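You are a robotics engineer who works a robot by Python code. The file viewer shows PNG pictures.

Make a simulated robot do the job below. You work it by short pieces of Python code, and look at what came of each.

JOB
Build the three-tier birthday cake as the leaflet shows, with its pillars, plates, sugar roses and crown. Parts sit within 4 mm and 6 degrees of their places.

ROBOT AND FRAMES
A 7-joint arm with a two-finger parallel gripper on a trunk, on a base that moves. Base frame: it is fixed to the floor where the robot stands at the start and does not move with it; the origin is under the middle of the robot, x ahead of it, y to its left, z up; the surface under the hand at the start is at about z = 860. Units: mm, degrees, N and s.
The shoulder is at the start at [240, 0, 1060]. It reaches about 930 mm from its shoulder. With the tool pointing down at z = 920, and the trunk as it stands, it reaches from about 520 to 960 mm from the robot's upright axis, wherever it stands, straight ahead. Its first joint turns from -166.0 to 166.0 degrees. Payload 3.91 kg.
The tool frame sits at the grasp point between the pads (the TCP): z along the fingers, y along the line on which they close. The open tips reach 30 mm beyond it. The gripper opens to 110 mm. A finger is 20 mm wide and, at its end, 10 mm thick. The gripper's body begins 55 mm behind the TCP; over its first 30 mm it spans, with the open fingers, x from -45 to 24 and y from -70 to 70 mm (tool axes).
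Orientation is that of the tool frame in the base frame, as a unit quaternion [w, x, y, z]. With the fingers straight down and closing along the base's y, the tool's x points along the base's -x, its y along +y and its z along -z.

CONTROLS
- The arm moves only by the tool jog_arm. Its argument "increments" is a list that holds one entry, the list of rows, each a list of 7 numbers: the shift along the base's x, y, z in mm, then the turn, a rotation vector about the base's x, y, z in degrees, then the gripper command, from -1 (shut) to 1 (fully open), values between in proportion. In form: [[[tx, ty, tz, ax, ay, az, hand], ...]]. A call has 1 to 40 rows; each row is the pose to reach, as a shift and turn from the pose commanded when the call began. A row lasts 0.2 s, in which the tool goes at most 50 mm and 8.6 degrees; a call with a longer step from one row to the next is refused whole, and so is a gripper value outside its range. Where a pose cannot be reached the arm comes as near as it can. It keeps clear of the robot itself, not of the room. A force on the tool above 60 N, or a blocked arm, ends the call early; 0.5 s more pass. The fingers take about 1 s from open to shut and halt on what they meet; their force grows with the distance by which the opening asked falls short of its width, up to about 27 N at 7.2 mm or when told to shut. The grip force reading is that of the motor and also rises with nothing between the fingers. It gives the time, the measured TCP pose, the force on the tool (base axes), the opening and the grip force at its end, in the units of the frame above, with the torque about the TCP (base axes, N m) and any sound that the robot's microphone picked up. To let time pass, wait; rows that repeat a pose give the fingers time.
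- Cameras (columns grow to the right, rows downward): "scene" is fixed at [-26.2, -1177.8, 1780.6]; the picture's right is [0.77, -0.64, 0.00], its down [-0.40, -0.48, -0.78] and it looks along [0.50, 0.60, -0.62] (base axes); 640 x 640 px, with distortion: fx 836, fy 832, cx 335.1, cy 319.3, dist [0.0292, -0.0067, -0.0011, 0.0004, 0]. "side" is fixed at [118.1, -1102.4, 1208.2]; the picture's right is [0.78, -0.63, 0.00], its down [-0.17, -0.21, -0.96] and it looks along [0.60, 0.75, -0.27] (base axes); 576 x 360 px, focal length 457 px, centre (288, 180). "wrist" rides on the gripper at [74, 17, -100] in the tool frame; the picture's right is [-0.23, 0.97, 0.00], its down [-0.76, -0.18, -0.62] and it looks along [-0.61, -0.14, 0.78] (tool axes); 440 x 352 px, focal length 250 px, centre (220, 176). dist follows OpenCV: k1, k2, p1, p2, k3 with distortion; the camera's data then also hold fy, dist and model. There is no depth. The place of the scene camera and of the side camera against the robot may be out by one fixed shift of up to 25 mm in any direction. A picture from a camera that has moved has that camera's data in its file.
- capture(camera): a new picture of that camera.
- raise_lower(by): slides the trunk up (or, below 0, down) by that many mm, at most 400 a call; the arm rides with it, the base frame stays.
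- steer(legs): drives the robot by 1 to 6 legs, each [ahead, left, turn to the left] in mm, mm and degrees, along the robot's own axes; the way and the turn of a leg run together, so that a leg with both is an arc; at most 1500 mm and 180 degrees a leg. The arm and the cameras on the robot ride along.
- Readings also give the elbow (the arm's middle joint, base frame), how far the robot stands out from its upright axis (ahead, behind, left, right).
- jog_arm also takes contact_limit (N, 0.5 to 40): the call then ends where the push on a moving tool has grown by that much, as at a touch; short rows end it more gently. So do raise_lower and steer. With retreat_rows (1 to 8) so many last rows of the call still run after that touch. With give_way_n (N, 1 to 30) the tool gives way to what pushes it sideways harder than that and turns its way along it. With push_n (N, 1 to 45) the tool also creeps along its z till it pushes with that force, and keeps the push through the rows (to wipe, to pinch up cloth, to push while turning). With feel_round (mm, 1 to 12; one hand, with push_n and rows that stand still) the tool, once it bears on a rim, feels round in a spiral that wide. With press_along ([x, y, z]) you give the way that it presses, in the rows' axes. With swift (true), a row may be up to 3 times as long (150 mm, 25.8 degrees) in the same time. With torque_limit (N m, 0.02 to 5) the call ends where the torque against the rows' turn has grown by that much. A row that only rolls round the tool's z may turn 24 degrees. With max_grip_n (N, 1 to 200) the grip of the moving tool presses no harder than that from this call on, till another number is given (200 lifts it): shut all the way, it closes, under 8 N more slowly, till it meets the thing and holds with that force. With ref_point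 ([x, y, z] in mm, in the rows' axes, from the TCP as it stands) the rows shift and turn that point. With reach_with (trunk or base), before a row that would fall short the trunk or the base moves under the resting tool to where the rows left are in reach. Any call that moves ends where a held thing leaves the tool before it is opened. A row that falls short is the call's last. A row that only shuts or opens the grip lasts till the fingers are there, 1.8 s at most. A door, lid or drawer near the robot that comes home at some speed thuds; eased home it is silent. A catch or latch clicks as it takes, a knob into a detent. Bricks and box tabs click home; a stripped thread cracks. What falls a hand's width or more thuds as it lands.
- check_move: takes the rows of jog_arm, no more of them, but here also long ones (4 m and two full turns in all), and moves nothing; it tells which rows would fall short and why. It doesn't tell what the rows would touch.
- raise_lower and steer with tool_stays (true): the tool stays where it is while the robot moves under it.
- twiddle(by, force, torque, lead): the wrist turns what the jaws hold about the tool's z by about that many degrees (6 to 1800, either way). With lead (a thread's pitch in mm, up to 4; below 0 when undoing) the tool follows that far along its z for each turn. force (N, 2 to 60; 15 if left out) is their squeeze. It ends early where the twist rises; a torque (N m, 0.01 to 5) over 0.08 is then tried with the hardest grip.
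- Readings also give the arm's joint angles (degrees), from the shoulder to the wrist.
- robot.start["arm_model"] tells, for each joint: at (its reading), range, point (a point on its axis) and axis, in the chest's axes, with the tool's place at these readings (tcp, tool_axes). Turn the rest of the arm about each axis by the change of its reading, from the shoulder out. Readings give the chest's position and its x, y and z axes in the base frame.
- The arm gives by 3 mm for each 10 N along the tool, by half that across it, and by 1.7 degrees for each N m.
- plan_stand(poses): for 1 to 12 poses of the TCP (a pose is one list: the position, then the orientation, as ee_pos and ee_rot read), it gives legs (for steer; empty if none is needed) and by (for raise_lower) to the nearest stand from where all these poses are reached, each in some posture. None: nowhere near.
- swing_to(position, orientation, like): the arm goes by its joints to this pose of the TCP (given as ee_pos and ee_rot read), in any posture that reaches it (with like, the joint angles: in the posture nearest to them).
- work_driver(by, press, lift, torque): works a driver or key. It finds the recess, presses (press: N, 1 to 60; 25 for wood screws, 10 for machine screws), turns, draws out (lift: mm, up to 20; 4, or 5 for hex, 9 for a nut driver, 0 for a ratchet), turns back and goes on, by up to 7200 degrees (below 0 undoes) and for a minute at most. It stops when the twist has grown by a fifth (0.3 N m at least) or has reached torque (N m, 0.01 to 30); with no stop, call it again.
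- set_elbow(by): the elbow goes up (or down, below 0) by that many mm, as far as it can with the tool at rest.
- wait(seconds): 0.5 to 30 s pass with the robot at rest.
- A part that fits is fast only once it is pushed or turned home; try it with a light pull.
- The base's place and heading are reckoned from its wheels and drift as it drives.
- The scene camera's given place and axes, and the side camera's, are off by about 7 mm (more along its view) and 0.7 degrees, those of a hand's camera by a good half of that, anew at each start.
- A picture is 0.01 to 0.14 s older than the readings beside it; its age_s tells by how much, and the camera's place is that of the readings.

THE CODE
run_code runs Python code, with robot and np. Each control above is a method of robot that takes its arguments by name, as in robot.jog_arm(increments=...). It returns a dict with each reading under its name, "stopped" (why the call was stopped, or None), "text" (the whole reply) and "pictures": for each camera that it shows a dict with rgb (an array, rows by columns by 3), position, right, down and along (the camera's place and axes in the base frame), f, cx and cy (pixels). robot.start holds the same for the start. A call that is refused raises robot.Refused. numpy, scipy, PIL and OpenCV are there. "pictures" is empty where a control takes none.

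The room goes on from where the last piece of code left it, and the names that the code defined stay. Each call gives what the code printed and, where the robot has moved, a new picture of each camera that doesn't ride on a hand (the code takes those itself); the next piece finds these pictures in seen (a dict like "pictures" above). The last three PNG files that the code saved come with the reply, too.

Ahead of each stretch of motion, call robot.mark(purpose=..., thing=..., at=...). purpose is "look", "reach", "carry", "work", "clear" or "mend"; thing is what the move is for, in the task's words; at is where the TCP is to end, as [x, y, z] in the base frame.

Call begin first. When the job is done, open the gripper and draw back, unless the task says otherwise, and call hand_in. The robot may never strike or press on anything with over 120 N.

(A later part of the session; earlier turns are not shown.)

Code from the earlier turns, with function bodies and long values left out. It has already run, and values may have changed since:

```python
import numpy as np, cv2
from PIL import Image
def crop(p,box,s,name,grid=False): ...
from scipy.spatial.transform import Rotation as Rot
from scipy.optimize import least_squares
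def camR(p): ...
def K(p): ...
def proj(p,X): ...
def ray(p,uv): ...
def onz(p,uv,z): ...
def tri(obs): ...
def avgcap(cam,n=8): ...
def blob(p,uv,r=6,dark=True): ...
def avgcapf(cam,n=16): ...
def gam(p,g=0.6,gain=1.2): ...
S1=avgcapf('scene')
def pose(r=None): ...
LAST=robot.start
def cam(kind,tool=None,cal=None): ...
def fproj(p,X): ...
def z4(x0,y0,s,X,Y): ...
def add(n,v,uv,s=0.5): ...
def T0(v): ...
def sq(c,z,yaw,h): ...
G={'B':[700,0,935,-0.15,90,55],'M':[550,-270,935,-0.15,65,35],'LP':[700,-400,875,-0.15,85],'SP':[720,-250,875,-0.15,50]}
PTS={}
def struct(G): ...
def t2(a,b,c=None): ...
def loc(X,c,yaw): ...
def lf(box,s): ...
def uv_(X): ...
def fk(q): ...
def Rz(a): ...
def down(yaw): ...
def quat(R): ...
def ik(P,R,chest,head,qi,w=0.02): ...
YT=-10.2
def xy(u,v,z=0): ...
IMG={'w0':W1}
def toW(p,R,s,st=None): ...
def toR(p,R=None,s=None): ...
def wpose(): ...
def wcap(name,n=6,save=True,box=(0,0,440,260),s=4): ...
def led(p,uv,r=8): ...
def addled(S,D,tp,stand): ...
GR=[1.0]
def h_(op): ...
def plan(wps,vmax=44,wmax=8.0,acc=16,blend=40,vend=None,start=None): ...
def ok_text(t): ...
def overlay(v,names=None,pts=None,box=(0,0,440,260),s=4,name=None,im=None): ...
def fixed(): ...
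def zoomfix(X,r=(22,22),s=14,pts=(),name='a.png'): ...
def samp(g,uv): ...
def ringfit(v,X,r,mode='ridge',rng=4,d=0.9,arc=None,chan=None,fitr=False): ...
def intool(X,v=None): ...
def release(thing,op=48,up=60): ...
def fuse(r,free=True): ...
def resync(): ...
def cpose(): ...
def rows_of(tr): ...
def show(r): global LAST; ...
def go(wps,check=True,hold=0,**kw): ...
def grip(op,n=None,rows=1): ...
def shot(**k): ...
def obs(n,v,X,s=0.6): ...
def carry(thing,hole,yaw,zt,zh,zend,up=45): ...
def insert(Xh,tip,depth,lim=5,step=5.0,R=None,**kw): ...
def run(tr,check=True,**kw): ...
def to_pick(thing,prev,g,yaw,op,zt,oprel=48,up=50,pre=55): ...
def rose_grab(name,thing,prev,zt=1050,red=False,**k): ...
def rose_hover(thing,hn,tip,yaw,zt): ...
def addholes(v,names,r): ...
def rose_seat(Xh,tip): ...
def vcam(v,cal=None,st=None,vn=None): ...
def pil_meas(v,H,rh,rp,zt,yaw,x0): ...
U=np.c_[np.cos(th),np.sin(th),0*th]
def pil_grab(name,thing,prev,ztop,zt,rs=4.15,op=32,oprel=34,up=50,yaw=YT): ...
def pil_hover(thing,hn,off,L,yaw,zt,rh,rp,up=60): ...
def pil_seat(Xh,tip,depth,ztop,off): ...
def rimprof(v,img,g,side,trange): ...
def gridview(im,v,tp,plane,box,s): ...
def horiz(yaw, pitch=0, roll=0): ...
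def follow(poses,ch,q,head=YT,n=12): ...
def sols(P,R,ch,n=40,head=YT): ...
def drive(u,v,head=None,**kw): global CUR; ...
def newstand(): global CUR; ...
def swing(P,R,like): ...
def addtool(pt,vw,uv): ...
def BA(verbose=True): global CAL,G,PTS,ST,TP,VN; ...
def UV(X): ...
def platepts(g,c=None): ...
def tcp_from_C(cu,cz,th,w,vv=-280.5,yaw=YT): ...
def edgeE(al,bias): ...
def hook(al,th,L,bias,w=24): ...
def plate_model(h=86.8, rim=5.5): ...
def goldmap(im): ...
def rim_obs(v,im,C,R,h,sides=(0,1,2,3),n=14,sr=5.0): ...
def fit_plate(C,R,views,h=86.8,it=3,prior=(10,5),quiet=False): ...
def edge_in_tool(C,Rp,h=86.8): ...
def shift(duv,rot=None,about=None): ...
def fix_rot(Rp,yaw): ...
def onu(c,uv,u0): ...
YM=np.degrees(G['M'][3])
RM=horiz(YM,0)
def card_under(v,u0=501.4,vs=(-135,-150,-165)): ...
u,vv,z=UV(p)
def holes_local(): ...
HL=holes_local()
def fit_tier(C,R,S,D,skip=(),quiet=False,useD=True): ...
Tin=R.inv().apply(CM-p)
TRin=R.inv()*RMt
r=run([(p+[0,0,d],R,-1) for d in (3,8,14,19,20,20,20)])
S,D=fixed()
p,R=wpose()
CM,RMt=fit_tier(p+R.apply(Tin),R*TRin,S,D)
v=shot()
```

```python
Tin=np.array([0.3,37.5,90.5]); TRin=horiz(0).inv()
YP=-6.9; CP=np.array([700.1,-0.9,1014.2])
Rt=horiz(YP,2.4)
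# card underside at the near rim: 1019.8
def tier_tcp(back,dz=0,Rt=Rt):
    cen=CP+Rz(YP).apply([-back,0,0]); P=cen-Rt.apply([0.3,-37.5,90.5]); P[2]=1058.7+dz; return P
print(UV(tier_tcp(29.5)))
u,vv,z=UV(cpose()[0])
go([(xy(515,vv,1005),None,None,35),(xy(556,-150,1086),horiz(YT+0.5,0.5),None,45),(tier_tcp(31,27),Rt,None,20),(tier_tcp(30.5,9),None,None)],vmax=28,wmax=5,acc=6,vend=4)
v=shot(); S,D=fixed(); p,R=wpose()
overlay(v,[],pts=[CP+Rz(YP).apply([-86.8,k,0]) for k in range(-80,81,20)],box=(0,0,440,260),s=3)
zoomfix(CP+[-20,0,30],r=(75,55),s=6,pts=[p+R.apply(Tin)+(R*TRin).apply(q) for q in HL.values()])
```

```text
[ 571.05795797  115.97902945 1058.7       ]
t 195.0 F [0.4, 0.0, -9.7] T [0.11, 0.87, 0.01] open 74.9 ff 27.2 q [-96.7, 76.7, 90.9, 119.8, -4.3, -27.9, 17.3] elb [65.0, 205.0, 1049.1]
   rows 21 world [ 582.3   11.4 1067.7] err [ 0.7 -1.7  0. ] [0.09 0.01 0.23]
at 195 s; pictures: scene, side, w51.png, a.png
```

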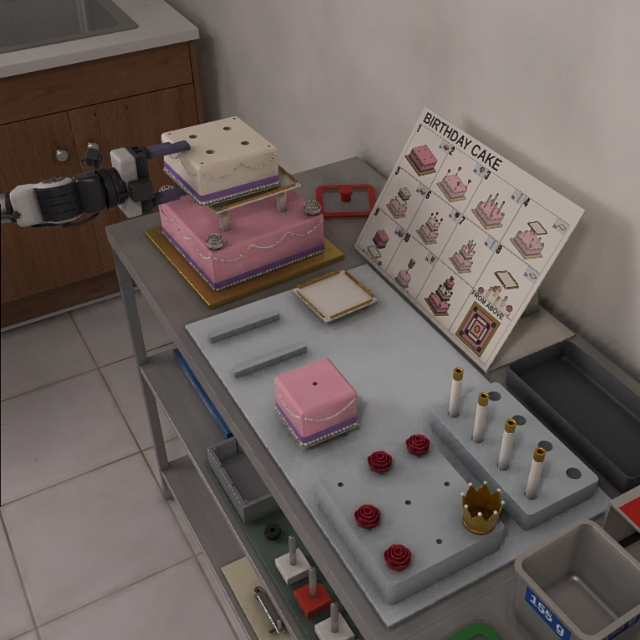

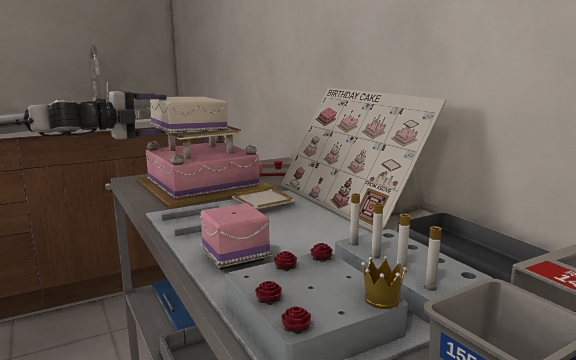

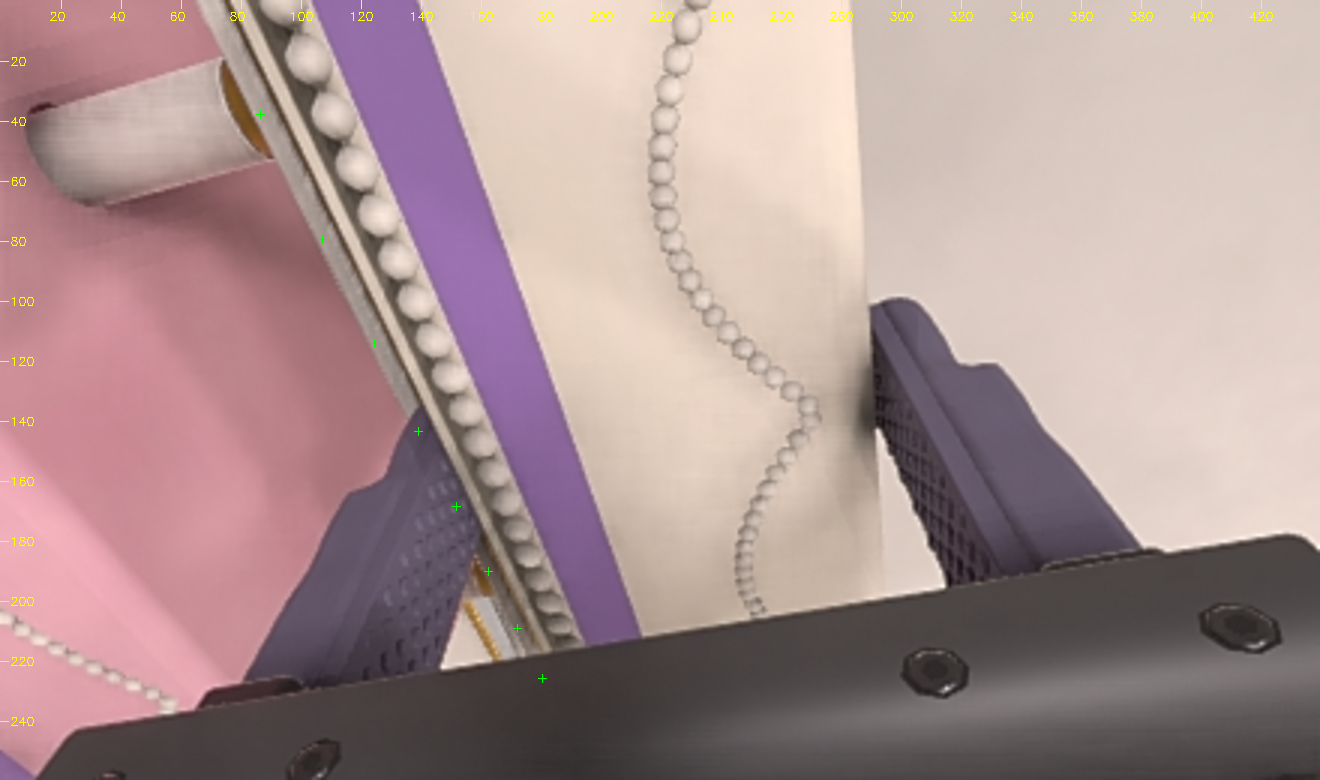

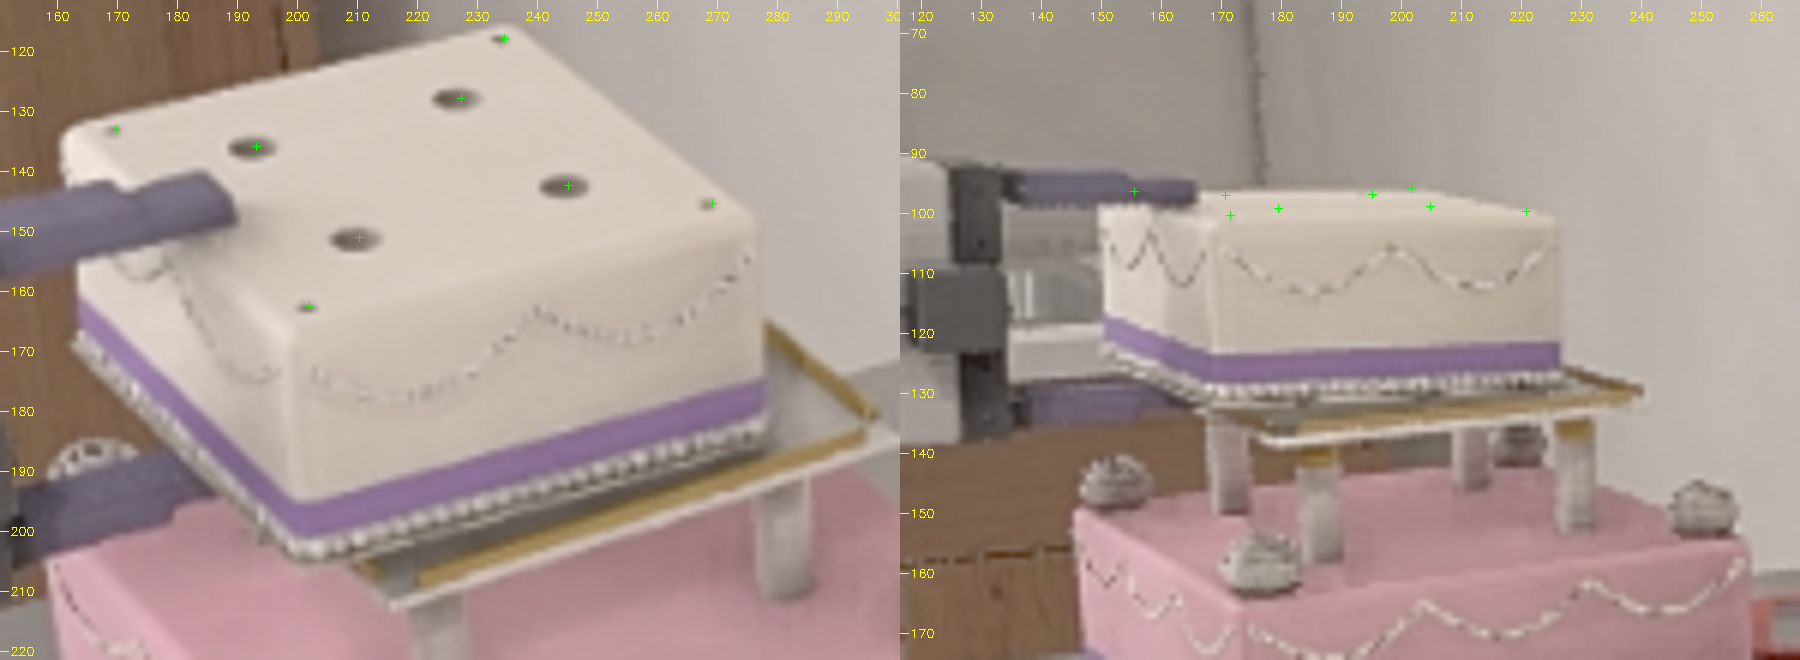

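```python
def tier_shift(C,R,v='S',names=None):
    ds=[];qs=[]
    for n,q in HL.items():
        if names and n not in names: continue
        X=C+R.apply(q); big='P' in n
        Y,s,_=ringfit(v,X,7.5 if big else 2.6,'hole',d=1.2 if v=='S' else 0.6,rng=5)
        if s>(5 if big else 3.5): ds.append(Y-X); qs.append(R.apply(q))
    ds=np.array(ds); qs=np.array(qs)
    A=np.vstack([np.c_[np.ones(len(qs)),np.zeros(len(qs)),-qs[:,1]],np.c_[np.zeros(len(qs)),np.ones(len(qs)),qs[:,0]]]); b=np.r_[ds[:,0],ds[:,1]]
    x=np.linalg.lstsq(A,b,rcond=None)[0]; print('n',len(qs),'shift',x[:2].round(2),'dyaw',np.degrees(x[2]).round(2),'res',np.std(A@x-b).round(2))
    return C+[x[0],x[1],0],Rz(np.degrees(x[2]))*R
def inplate(C): return Rz(-YP).apply(C-CP)
IMGS=IMG['S']; IMG['S']=S1; tier_shift(np.array(G['M'][:3]),Rz(YM)); IMG['S']=IMGS
CM,RMt=tier_shift(p+R.apply(Tin),R*TRin); print(inplate(CM),RMt.as_euler('ZYX',degrees=True),inplate(p+R.apply(Tin)))
# pillar nl base in the hand picture
X,s,_=ringfit(v,PTS['BP_nl'],8.8,'disc',d=0.6,arc=(100,260),chan=(0,1,0)); print(UV(X-PTS['BP_nl']),s)
overlay(v,[],pts=list(PTS['BP_nl']+9.2*U)+[PTS['BP_nl']+[0,0,39]+8.8*k for k in U],box=(0,0,110,90),s=9)
```

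```text
n 8 shift [-0.08 -0.03] dyaw -0.02 res 0.19
n 8 shift [-1.45 -0.02] dyaw 0.12 res 0.27
[-27.90106785  -1.52408945  87.15205384] [-6.54971028  2.41601669  0.0868291 ] [-26.46584832  -1.32640441  87.15205384]
[4.52796584 0.16305319 0.        ] 3.441929890512159
at 195 s; pictures: w51.png
```

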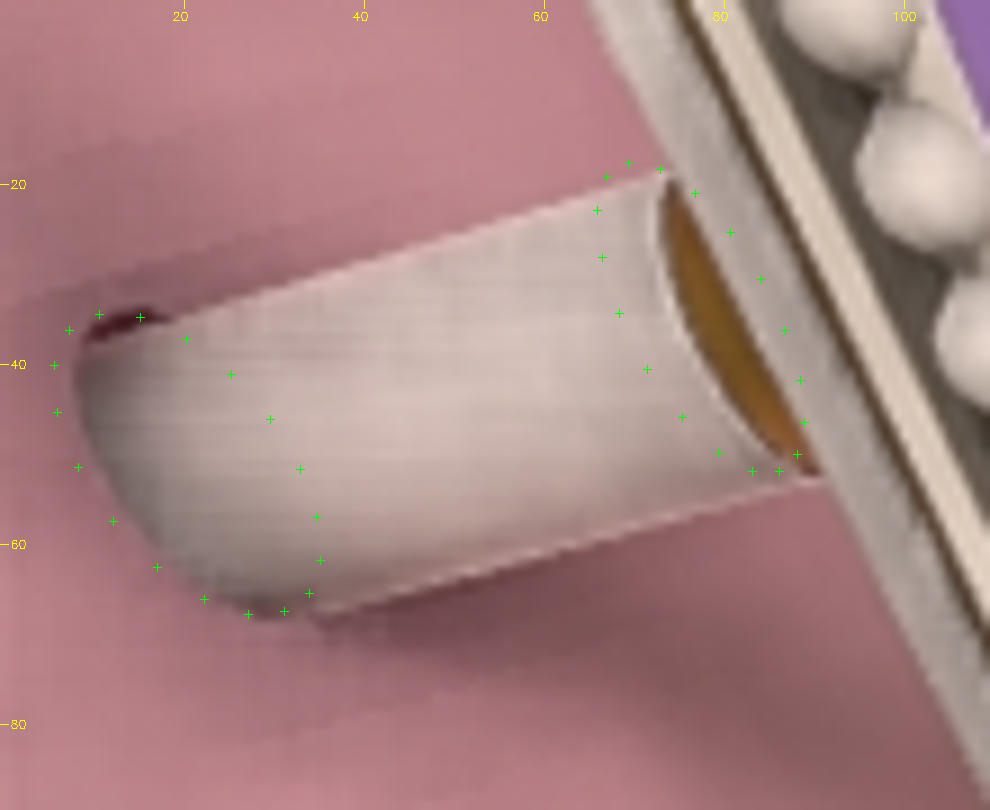

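```python
import inspect
print(wpose()[0], cpose())
```

```text
[ 582.25976936   11.40023761 1067.7       ] (array([ 581.61003005,   13.0590039 , 1067.7       ]), Rotation.from_matrix(array([[ 0.11994959,  0.04157794,  0.99190895],
                            [ 0.99277998, -0.00509489, -0.11984136],
                            [ 0.00007091,  0.99912227, -0.04188888]])))
at 195 s; pictures: none, as the robot has not moved
```

```python
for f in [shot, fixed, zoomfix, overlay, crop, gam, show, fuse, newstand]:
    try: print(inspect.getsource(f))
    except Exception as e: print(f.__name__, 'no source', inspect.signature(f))
print(LAST['text'])
v=shot(); S,D=fixed()
zoomfix(np.array([660,0,1040.]),170,3,[])
```

```text
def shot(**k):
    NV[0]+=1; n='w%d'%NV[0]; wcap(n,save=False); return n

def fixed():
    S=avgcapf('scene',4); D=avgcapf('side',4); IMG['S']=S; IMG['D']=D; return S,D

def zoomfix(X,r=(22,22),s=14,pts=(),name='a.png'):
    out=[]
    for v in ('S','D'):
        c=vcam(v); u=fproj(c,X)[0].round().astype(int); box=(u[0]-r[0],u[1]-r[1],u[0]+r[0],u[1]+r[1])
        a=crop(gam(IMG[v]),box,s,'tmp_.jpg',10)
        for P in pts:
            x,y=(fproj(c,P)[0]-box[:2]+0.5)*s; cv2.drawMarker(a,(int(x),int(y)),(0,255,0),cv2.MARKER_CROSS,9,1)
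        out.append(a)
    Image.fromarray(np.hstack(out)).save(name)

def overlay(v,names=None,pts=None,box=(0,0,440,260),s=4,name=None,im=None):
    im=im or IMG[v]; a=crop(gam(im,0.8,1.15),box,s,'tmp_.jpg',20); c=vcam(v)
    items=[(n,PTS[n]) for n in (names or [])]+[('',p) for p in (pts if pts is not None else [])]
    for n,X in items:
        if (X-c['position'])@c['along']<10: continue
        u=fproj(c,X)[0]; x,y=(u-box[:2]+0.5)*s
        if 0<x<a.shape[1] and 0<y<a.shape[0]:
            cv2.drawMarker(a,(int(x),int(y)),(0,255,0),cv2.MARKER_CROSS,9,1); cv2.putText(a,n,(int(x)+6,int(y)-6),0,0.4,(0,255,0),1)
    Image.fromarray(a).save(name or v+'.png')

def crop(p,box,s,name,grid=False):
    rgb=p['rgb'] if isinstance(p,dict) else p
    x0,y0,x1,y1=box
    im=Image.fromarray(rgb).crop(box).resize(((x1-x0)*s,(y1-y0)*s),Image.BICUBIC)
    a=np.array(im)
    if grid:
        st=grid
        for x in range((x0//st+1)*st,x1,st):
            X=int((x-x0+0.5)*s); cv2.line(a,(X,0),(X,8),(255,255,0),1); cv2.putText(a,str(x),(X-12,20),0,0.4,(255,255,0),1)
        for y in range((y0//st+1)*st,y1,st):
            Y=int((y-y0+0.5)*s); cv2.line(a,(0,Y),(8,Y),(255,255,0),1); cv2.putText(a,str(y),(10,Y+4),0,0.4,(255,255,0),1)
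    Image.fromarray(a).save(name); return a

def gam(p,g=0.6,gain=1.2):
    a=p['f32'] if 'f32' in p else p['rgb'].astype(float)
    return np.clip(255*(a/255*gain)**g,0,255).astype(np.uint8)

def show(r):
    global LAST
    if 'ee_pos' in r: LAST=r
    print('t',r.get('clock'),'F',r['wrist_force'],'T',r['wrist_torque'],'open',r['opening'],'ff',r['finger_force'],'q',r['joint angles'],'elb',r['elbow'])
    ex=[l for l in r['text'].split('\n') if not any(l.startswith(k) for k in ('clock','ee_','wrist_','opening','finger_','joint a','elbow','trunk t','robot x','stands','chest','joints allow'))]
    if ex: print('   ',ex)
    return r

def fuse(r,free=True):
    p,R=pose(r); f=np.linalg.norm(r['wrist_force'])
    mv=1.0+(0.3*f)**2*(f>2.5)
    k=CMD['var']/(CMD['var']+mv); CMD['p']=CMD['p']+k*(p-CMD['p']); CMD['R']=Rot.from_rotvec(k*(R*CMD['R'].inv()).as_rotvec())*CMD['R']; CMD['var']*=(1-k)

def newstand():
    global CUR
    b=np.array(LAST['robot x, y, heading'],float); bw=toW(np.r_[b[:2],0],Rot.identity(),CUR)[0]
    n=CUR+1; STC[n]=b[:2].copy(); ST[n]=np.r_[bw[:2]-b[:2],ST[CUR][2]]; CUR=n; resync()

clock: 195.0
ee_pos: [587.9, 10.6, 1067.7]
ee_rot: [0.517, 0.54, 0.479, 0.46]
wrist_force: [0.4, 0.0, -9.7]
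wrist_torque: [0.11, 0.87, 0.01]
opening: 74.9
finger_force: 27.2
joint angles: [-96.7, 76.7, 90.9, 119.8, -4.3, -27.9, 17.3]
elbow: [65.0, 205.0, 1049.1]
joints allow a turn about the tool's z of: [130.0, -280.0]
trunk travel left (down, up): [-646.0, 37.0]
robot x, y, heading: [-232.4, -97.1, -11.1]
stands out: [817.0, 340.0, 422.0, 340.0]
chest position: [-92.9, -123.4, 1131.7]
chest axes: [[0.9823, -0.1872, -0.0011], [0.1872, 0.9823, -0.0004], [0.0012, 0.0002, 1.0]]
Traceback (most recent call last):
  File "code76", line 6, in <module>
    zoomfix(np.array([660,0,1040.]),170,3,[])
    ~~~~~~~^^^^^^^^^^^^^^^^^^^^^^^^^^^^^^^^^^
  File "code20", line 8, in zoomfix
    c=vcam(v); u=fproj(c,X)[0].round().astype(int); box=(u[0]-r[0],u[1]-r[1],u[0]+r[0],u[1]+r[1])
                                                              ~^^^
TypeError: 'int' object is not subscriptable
at 195 s; pictures: none, as the robot has not moved
```

```python
zoomfix(np.array([650,0,1030.]),(90,75),4,[],'a.png')
Image.fromarray(gam(IMG['S'],0.8,1.1)).resize((1280,1280),Image.BICUBIC).save('b.png')
overlay(v,box=(0,0,440,352),s=3,name='c.png')
```

```text
at 195 s; pictures: a.png, b.png, c.png
```

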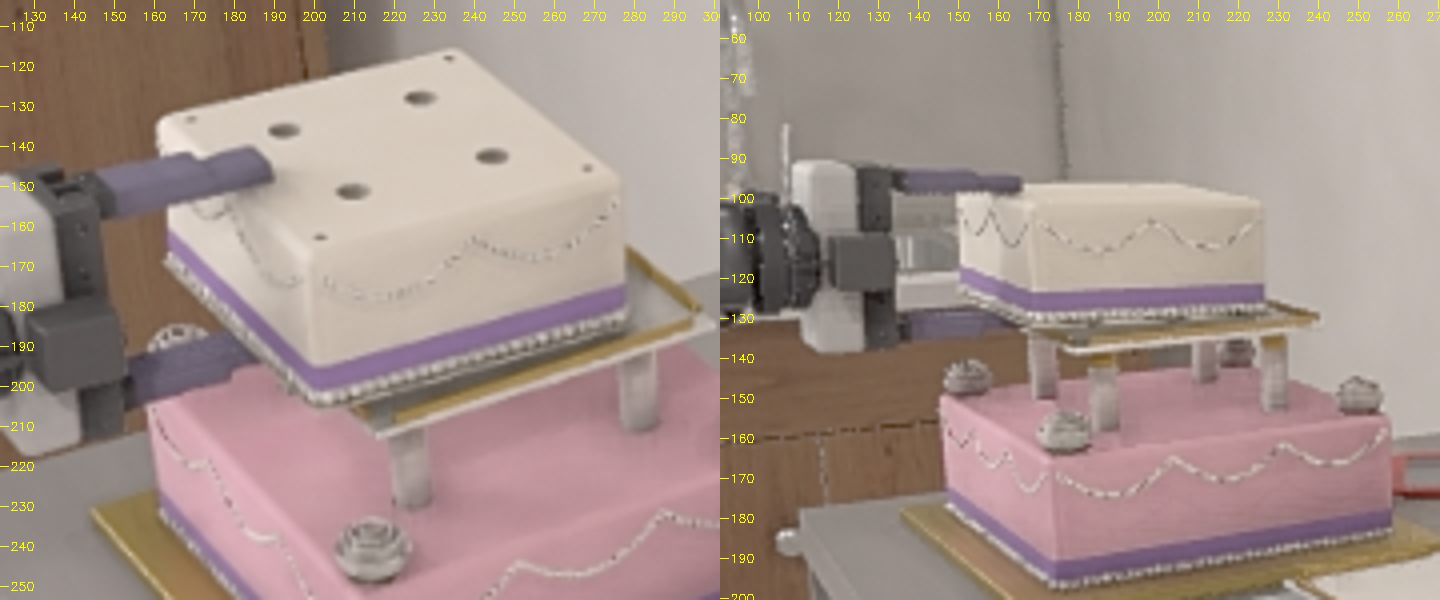

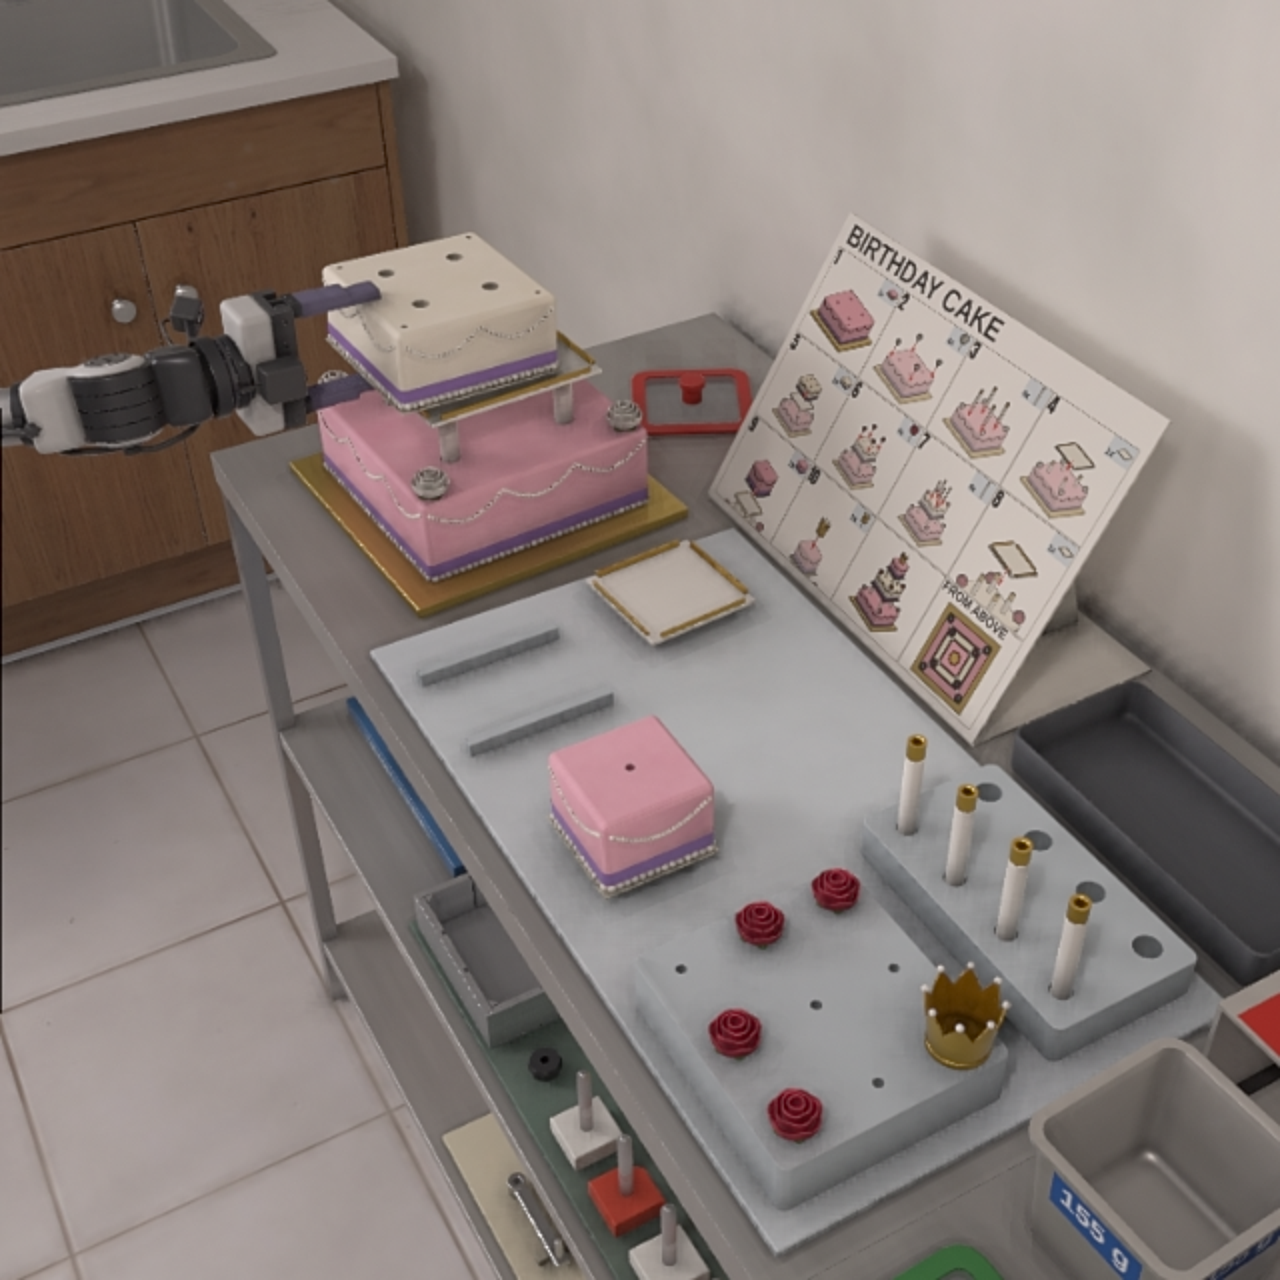

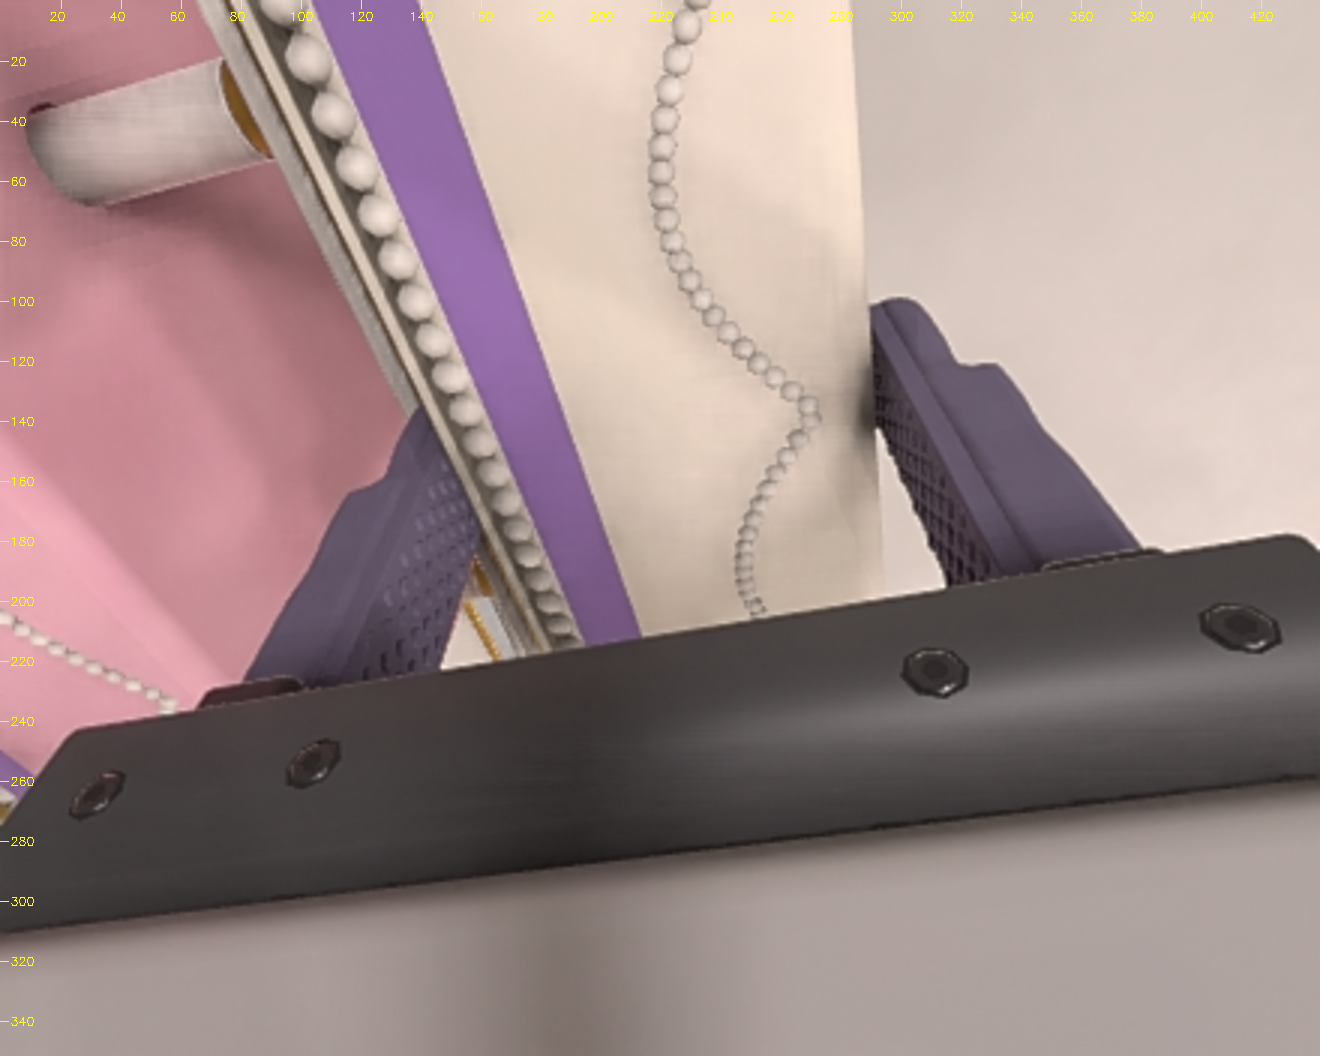

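```python
p,R=cpose()
Q=Rz(-0.3); cen=p+R.apply([0.3,0,90.5])
p1=cen+Q.apply(p-cen)+Rz(YP).apply([0,1.3,0]); R1=Q*R
print(p,p1)
robot.mark(purpose='carry',thing='middle tier',at=[float(x) for x in toR(p1-[0,0,10],R1)[0]])
hh=GR[0]
tr=[(p1-[0,0,3],R1,hh),(p1-[0,0,6],R1,hh),(p1-[0,0,8],R1,hh),(p1-[0,0,9.5],R1,hh),(p1-[0,0,11],R1,hh)]
r=run(tr,contact_limit=10)
print(r['stopped'])
v=shot(); S,D=fixed()
zoomfix(np.array([650,0,1030.]),(60,50),6,[],'a.png')
overlay(v,box=(0,0,440,352),s=3,name='c.png')
```

```text
[ 581.61003005   13.0590039  1067.7       ] [ 581.8226669    14.81965301 1067.7       ]
t 196.9 F [0.0, -0.1, -1.9] T [-0.03, 0.51, -0.01] open 74.9 ff 27.5 q [-97.2, 74.5, 91.2, 119.1, -3.6, -26.1, 18.6] elb [58.7, 199.6, 1032.3]
   rows 5 world [ 580.3   15.6 1059.5] err [-1.6  0.8  2.8] [-0.2  -0.67  0.07]
None
at 197 s; pictures: scene, side, a.png, c.png
```

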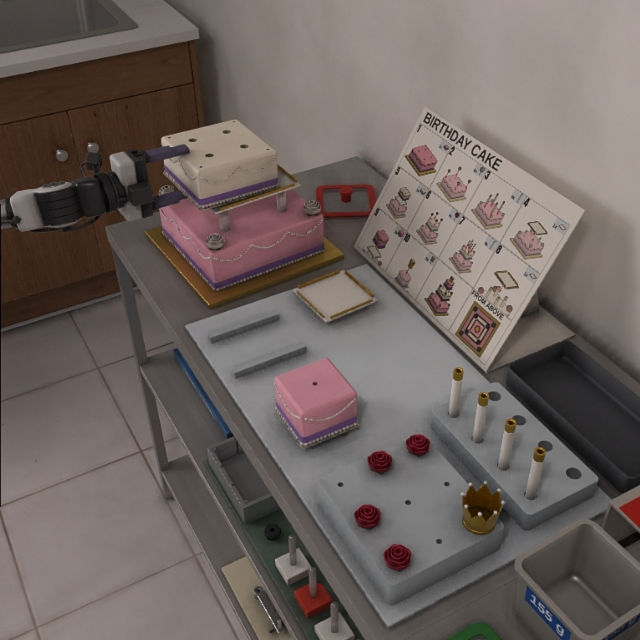

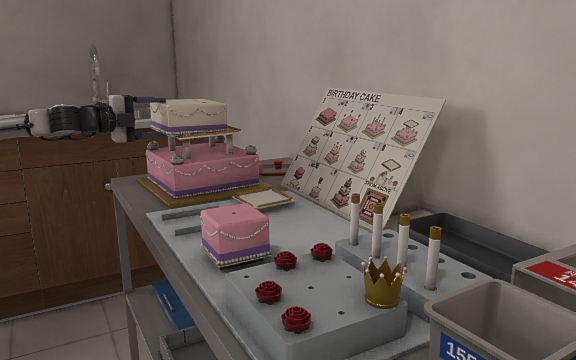

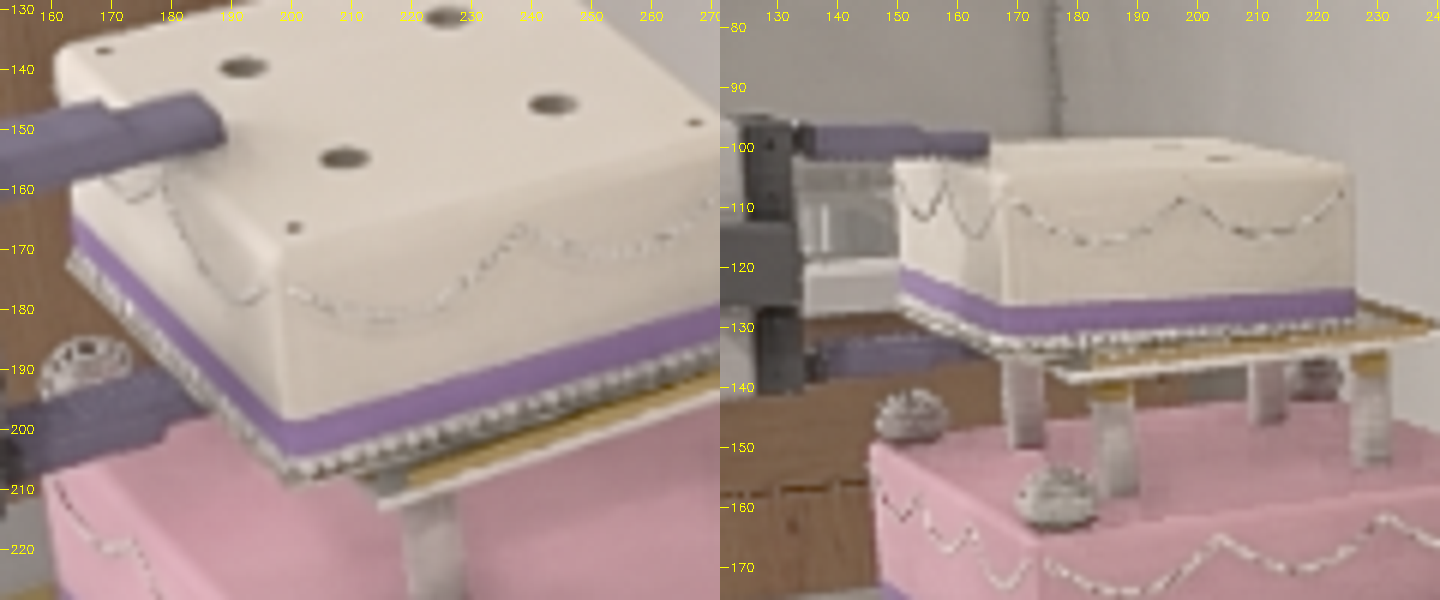

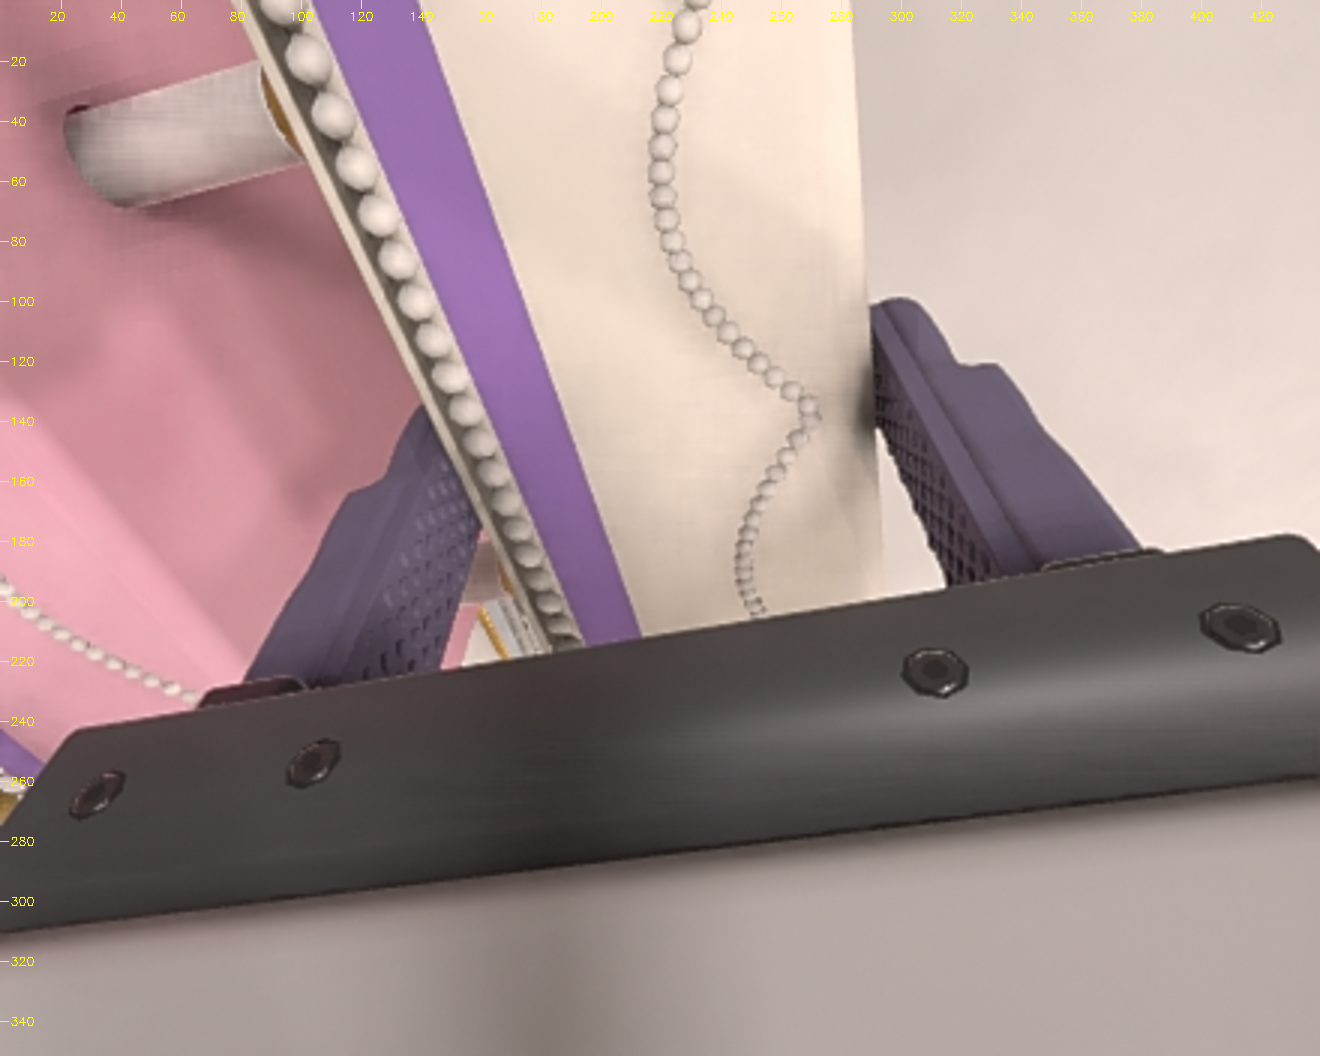

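```python
p,R=wpose()
C=p+R.apply(Tin); RT=R*TRin
print('pred',inplate(C), RT.as_euler('ZYX',degrees=True))
C2,R2=tier_shift(C,RT); print(inplate(C2),R2.as_euler('ZYX',degrees=True))
C2,R2=tier_shift(C2,R2); print(inplate(C2),R2.as_euler('ZYX',degrees=True))
# card corners and plate rim overlay
card=[C2+R2.apply([a*79.7,b*79.7,-75]) for a in(-1,1) for b in(-1,1)]
pl=[CP+Rz(YP).apply([a*86.8,b*86.8,0]) for a in(-1,1) for b in(-1,1)]
print([inplate(c).round(1) for c in card])
zoomfix(np.array([690,-70,1020.]),(55,30),6,card+pl,'a.png')
```

```text
pred [-29.37864032   1.98769511  80.07352784] [-7.12671953  1.71535229 -0.10831619]
n 8 shift [ 0.03 -1.76] dyaw -0.1 res 0.33
[-29.13576113   0.24369732  80.07352784] [-7.23098374  1.71535229 -0.10831619]
n 8 shift [-0. -0.] dyaw 0.0 res 0.33
[-29.13855348   0.24023409  80.07352784] [-7.2303697   1.71535229 -0.10831619]
[array([-111.5,  -79.1,    7.6]), array([-110.6,   80.3,    7.3]), array([ 47.8, -80. ,   2.9]), array([48.7, 79.4,  2.6])]
at 197 s; pictures: a.png
```

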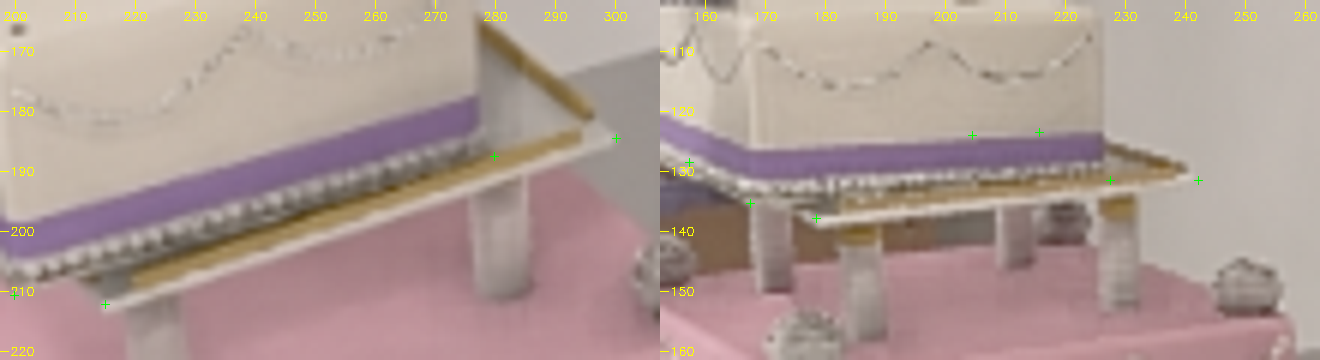

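```python
p,R=cpose(); pc=inplate(p); print(pc)
def fromplate(x,y,z): 
    P=CP+Rz(YP).apply([x,y,0]); P[2]=z; return P
yy=pc[1]
robot.mark(purpose='clear',thing='middle tier',at=[float(x) for x in toR(fromplate(-146,yy,1082),R)[0]])
grip(88)
S,D=fixed()
C3,R3=tier_shift(C2-[0,0,1.3],Rz(YP)*Rot.from_euler('y',2.4,degrees=True)); print(inplate(C3),R3.as_euler('ZYX',degrees=True))
v=shot()
zoomfix(np.array([650,0,1030.]),(60,50),6,[],'a.png')
overlay(v,box=(0,0,440,352),s=3,name='c.png')
```

```text
[-119.85897265    1.59028987   43.43173633]
t 199.1 F [-1.0, -0.3, -0.3] T [0.0, 0.0, 0.01] open 88.0 ff 0.0 q [-97.1, 75.3, 91.4, 119.0, -4.1, -26.3, 18.5] elb [62.1, 199.2, 1037.7]
    ['mean force: [0.09, -0.21, -0.57]']
n 8 shift [2.19 1.92] dyaw 0.25 res 0.5
[-27.19827232   2.40696459  78.77352784] [-6.64858584  2.4         0.        ]
at 199 s; pictures: scene, side, a.png, c.png
```

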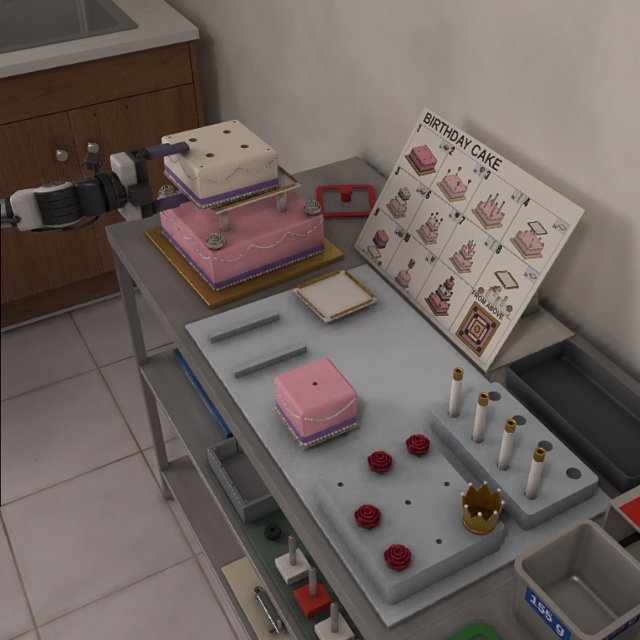

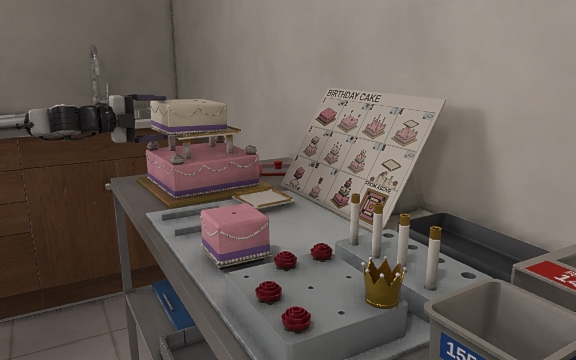

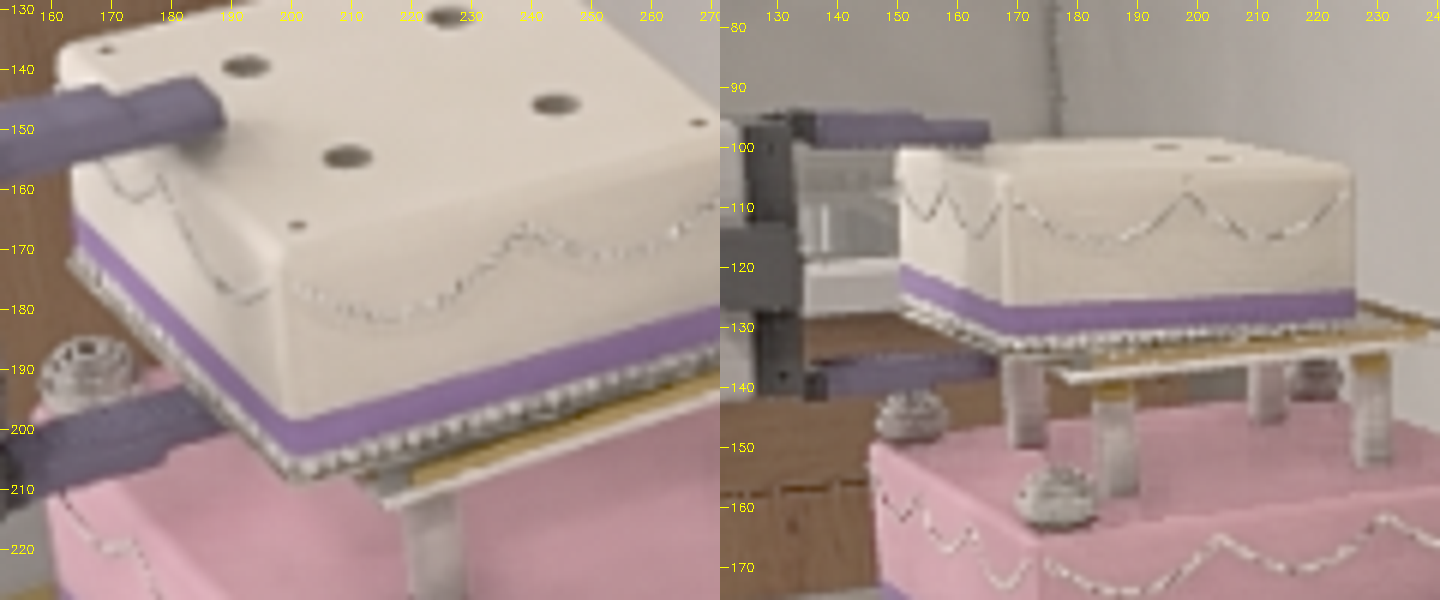

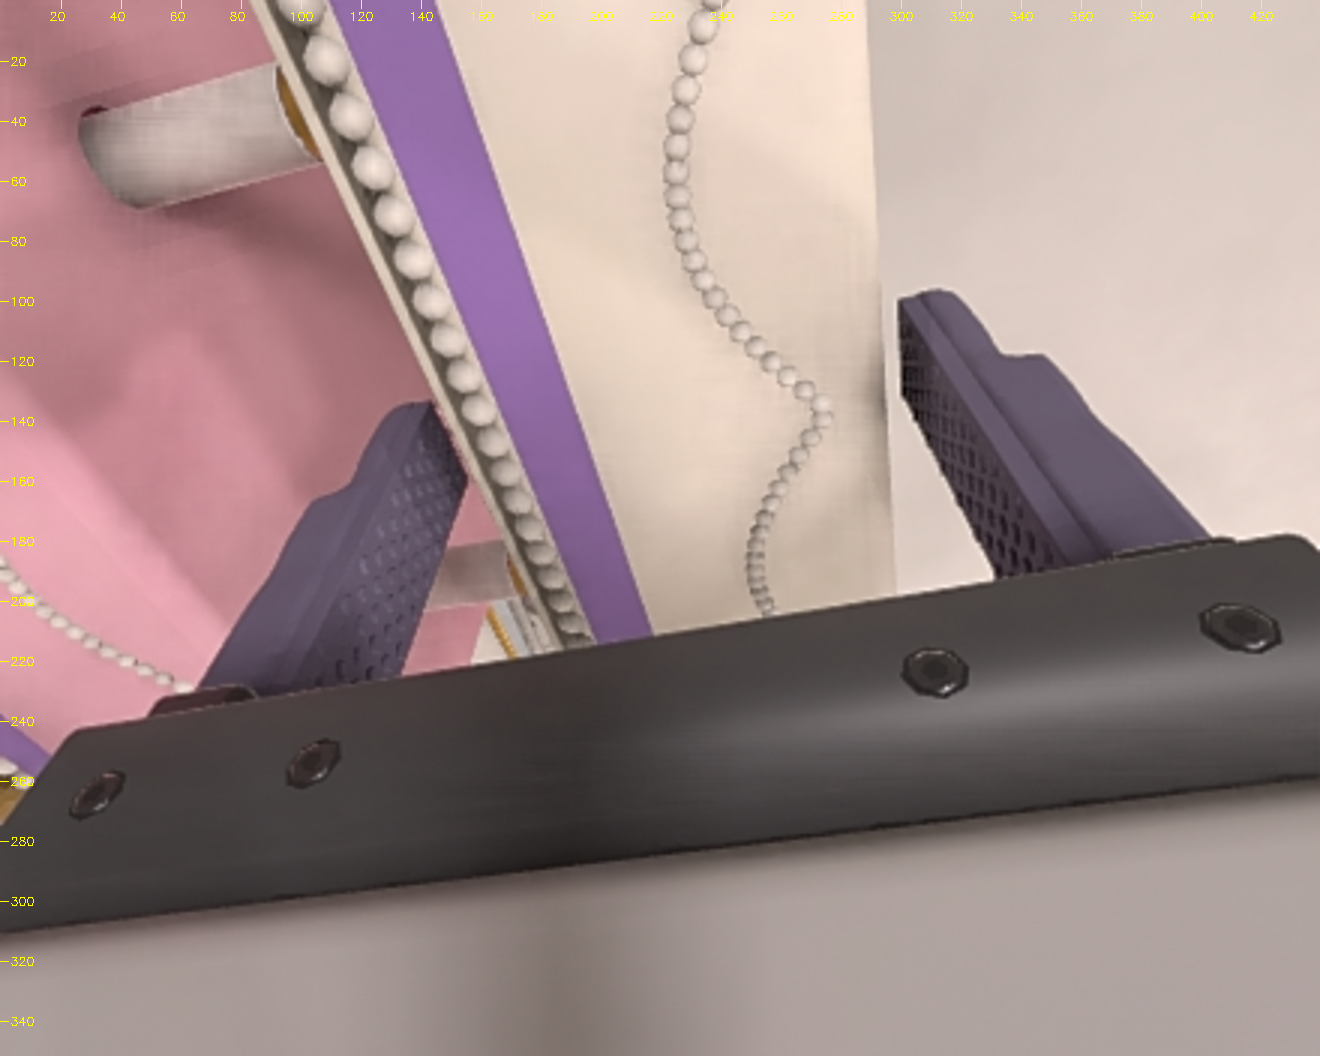

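```python
p,R=cpose()
go([(fromplate(-147,yy,p[2]),R,None,5),(fromplate(-147,yy,1082),R,None,5),(fromplate(-139,yy,1082),R,None)],vmax=22,acc=9)
robot.mark(purpose='work',thing='middle tier',at=[float(x) for x in toR(fromplate(-105,yy,1082),R)[0]])
hh=GR[0]
tr=[(fromplate(x,yy,1082),R,hh) for x in np.linspace(-135,-113,6)]
r=run(tr,contact_limit=14); print(r['stopped'])
S,D=fixed(); v=shot()
p,R_=wpose(); print(inplate(p))
C3,R3=tier_shift(CP+Rz(YP).apply([-6,0.5,0])+[0,0,78.2],Rz(YP)*Rot.from_euler('y',2.0,degrees=True)); print(inplate(C3),R3.as_euler('ZYX',degrees=True))
zoomfix(np.array([670,0,1030.]),(60,50),6,[],'a.png')
overlay(v,box=(0,0,440,352),s=3,name='c.png')
```

```text
t 200.6 F [0.1, -0.2, 0.5] T [0.0, -0.03, -0.02] open 88.0 ff 0.1 q [-99.8, 78.5, 90.3, 122.7, -7.3, -27.4, 17.9] elb [47.6, 209.6, 1055.8]
   rows 5 world [ 562.6   16.4 1080.1] err [ 0.3 -1.  -1.9] [0.05 0.23 0.09]
t 202.1 F [-2.2, 0.9, -0.8] T [0.03, 0.14, 0.0] open 87.8 ff 0.9 q [-95.6, 79.0, 89.4, 118.6, -7.7, -27.3, 17.9] elb [72.5, 206.8, 1062.4]
   rows 6 world [ 587.7   14.  1082.4] err [-0.5 -0.2  0.4] [ 0.06  0.46 -0.03]
None
[-113.42152329    1.29282941   68.2       ]
n 7 shift [3.53 1.67] dyaw 0.18 res 0.27
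[-2.69925939  2.58543951 78.2       ] [-6.71670265  2.         -0.        ]
at 202 s; pictures: scene, side, a.png, c.png
```

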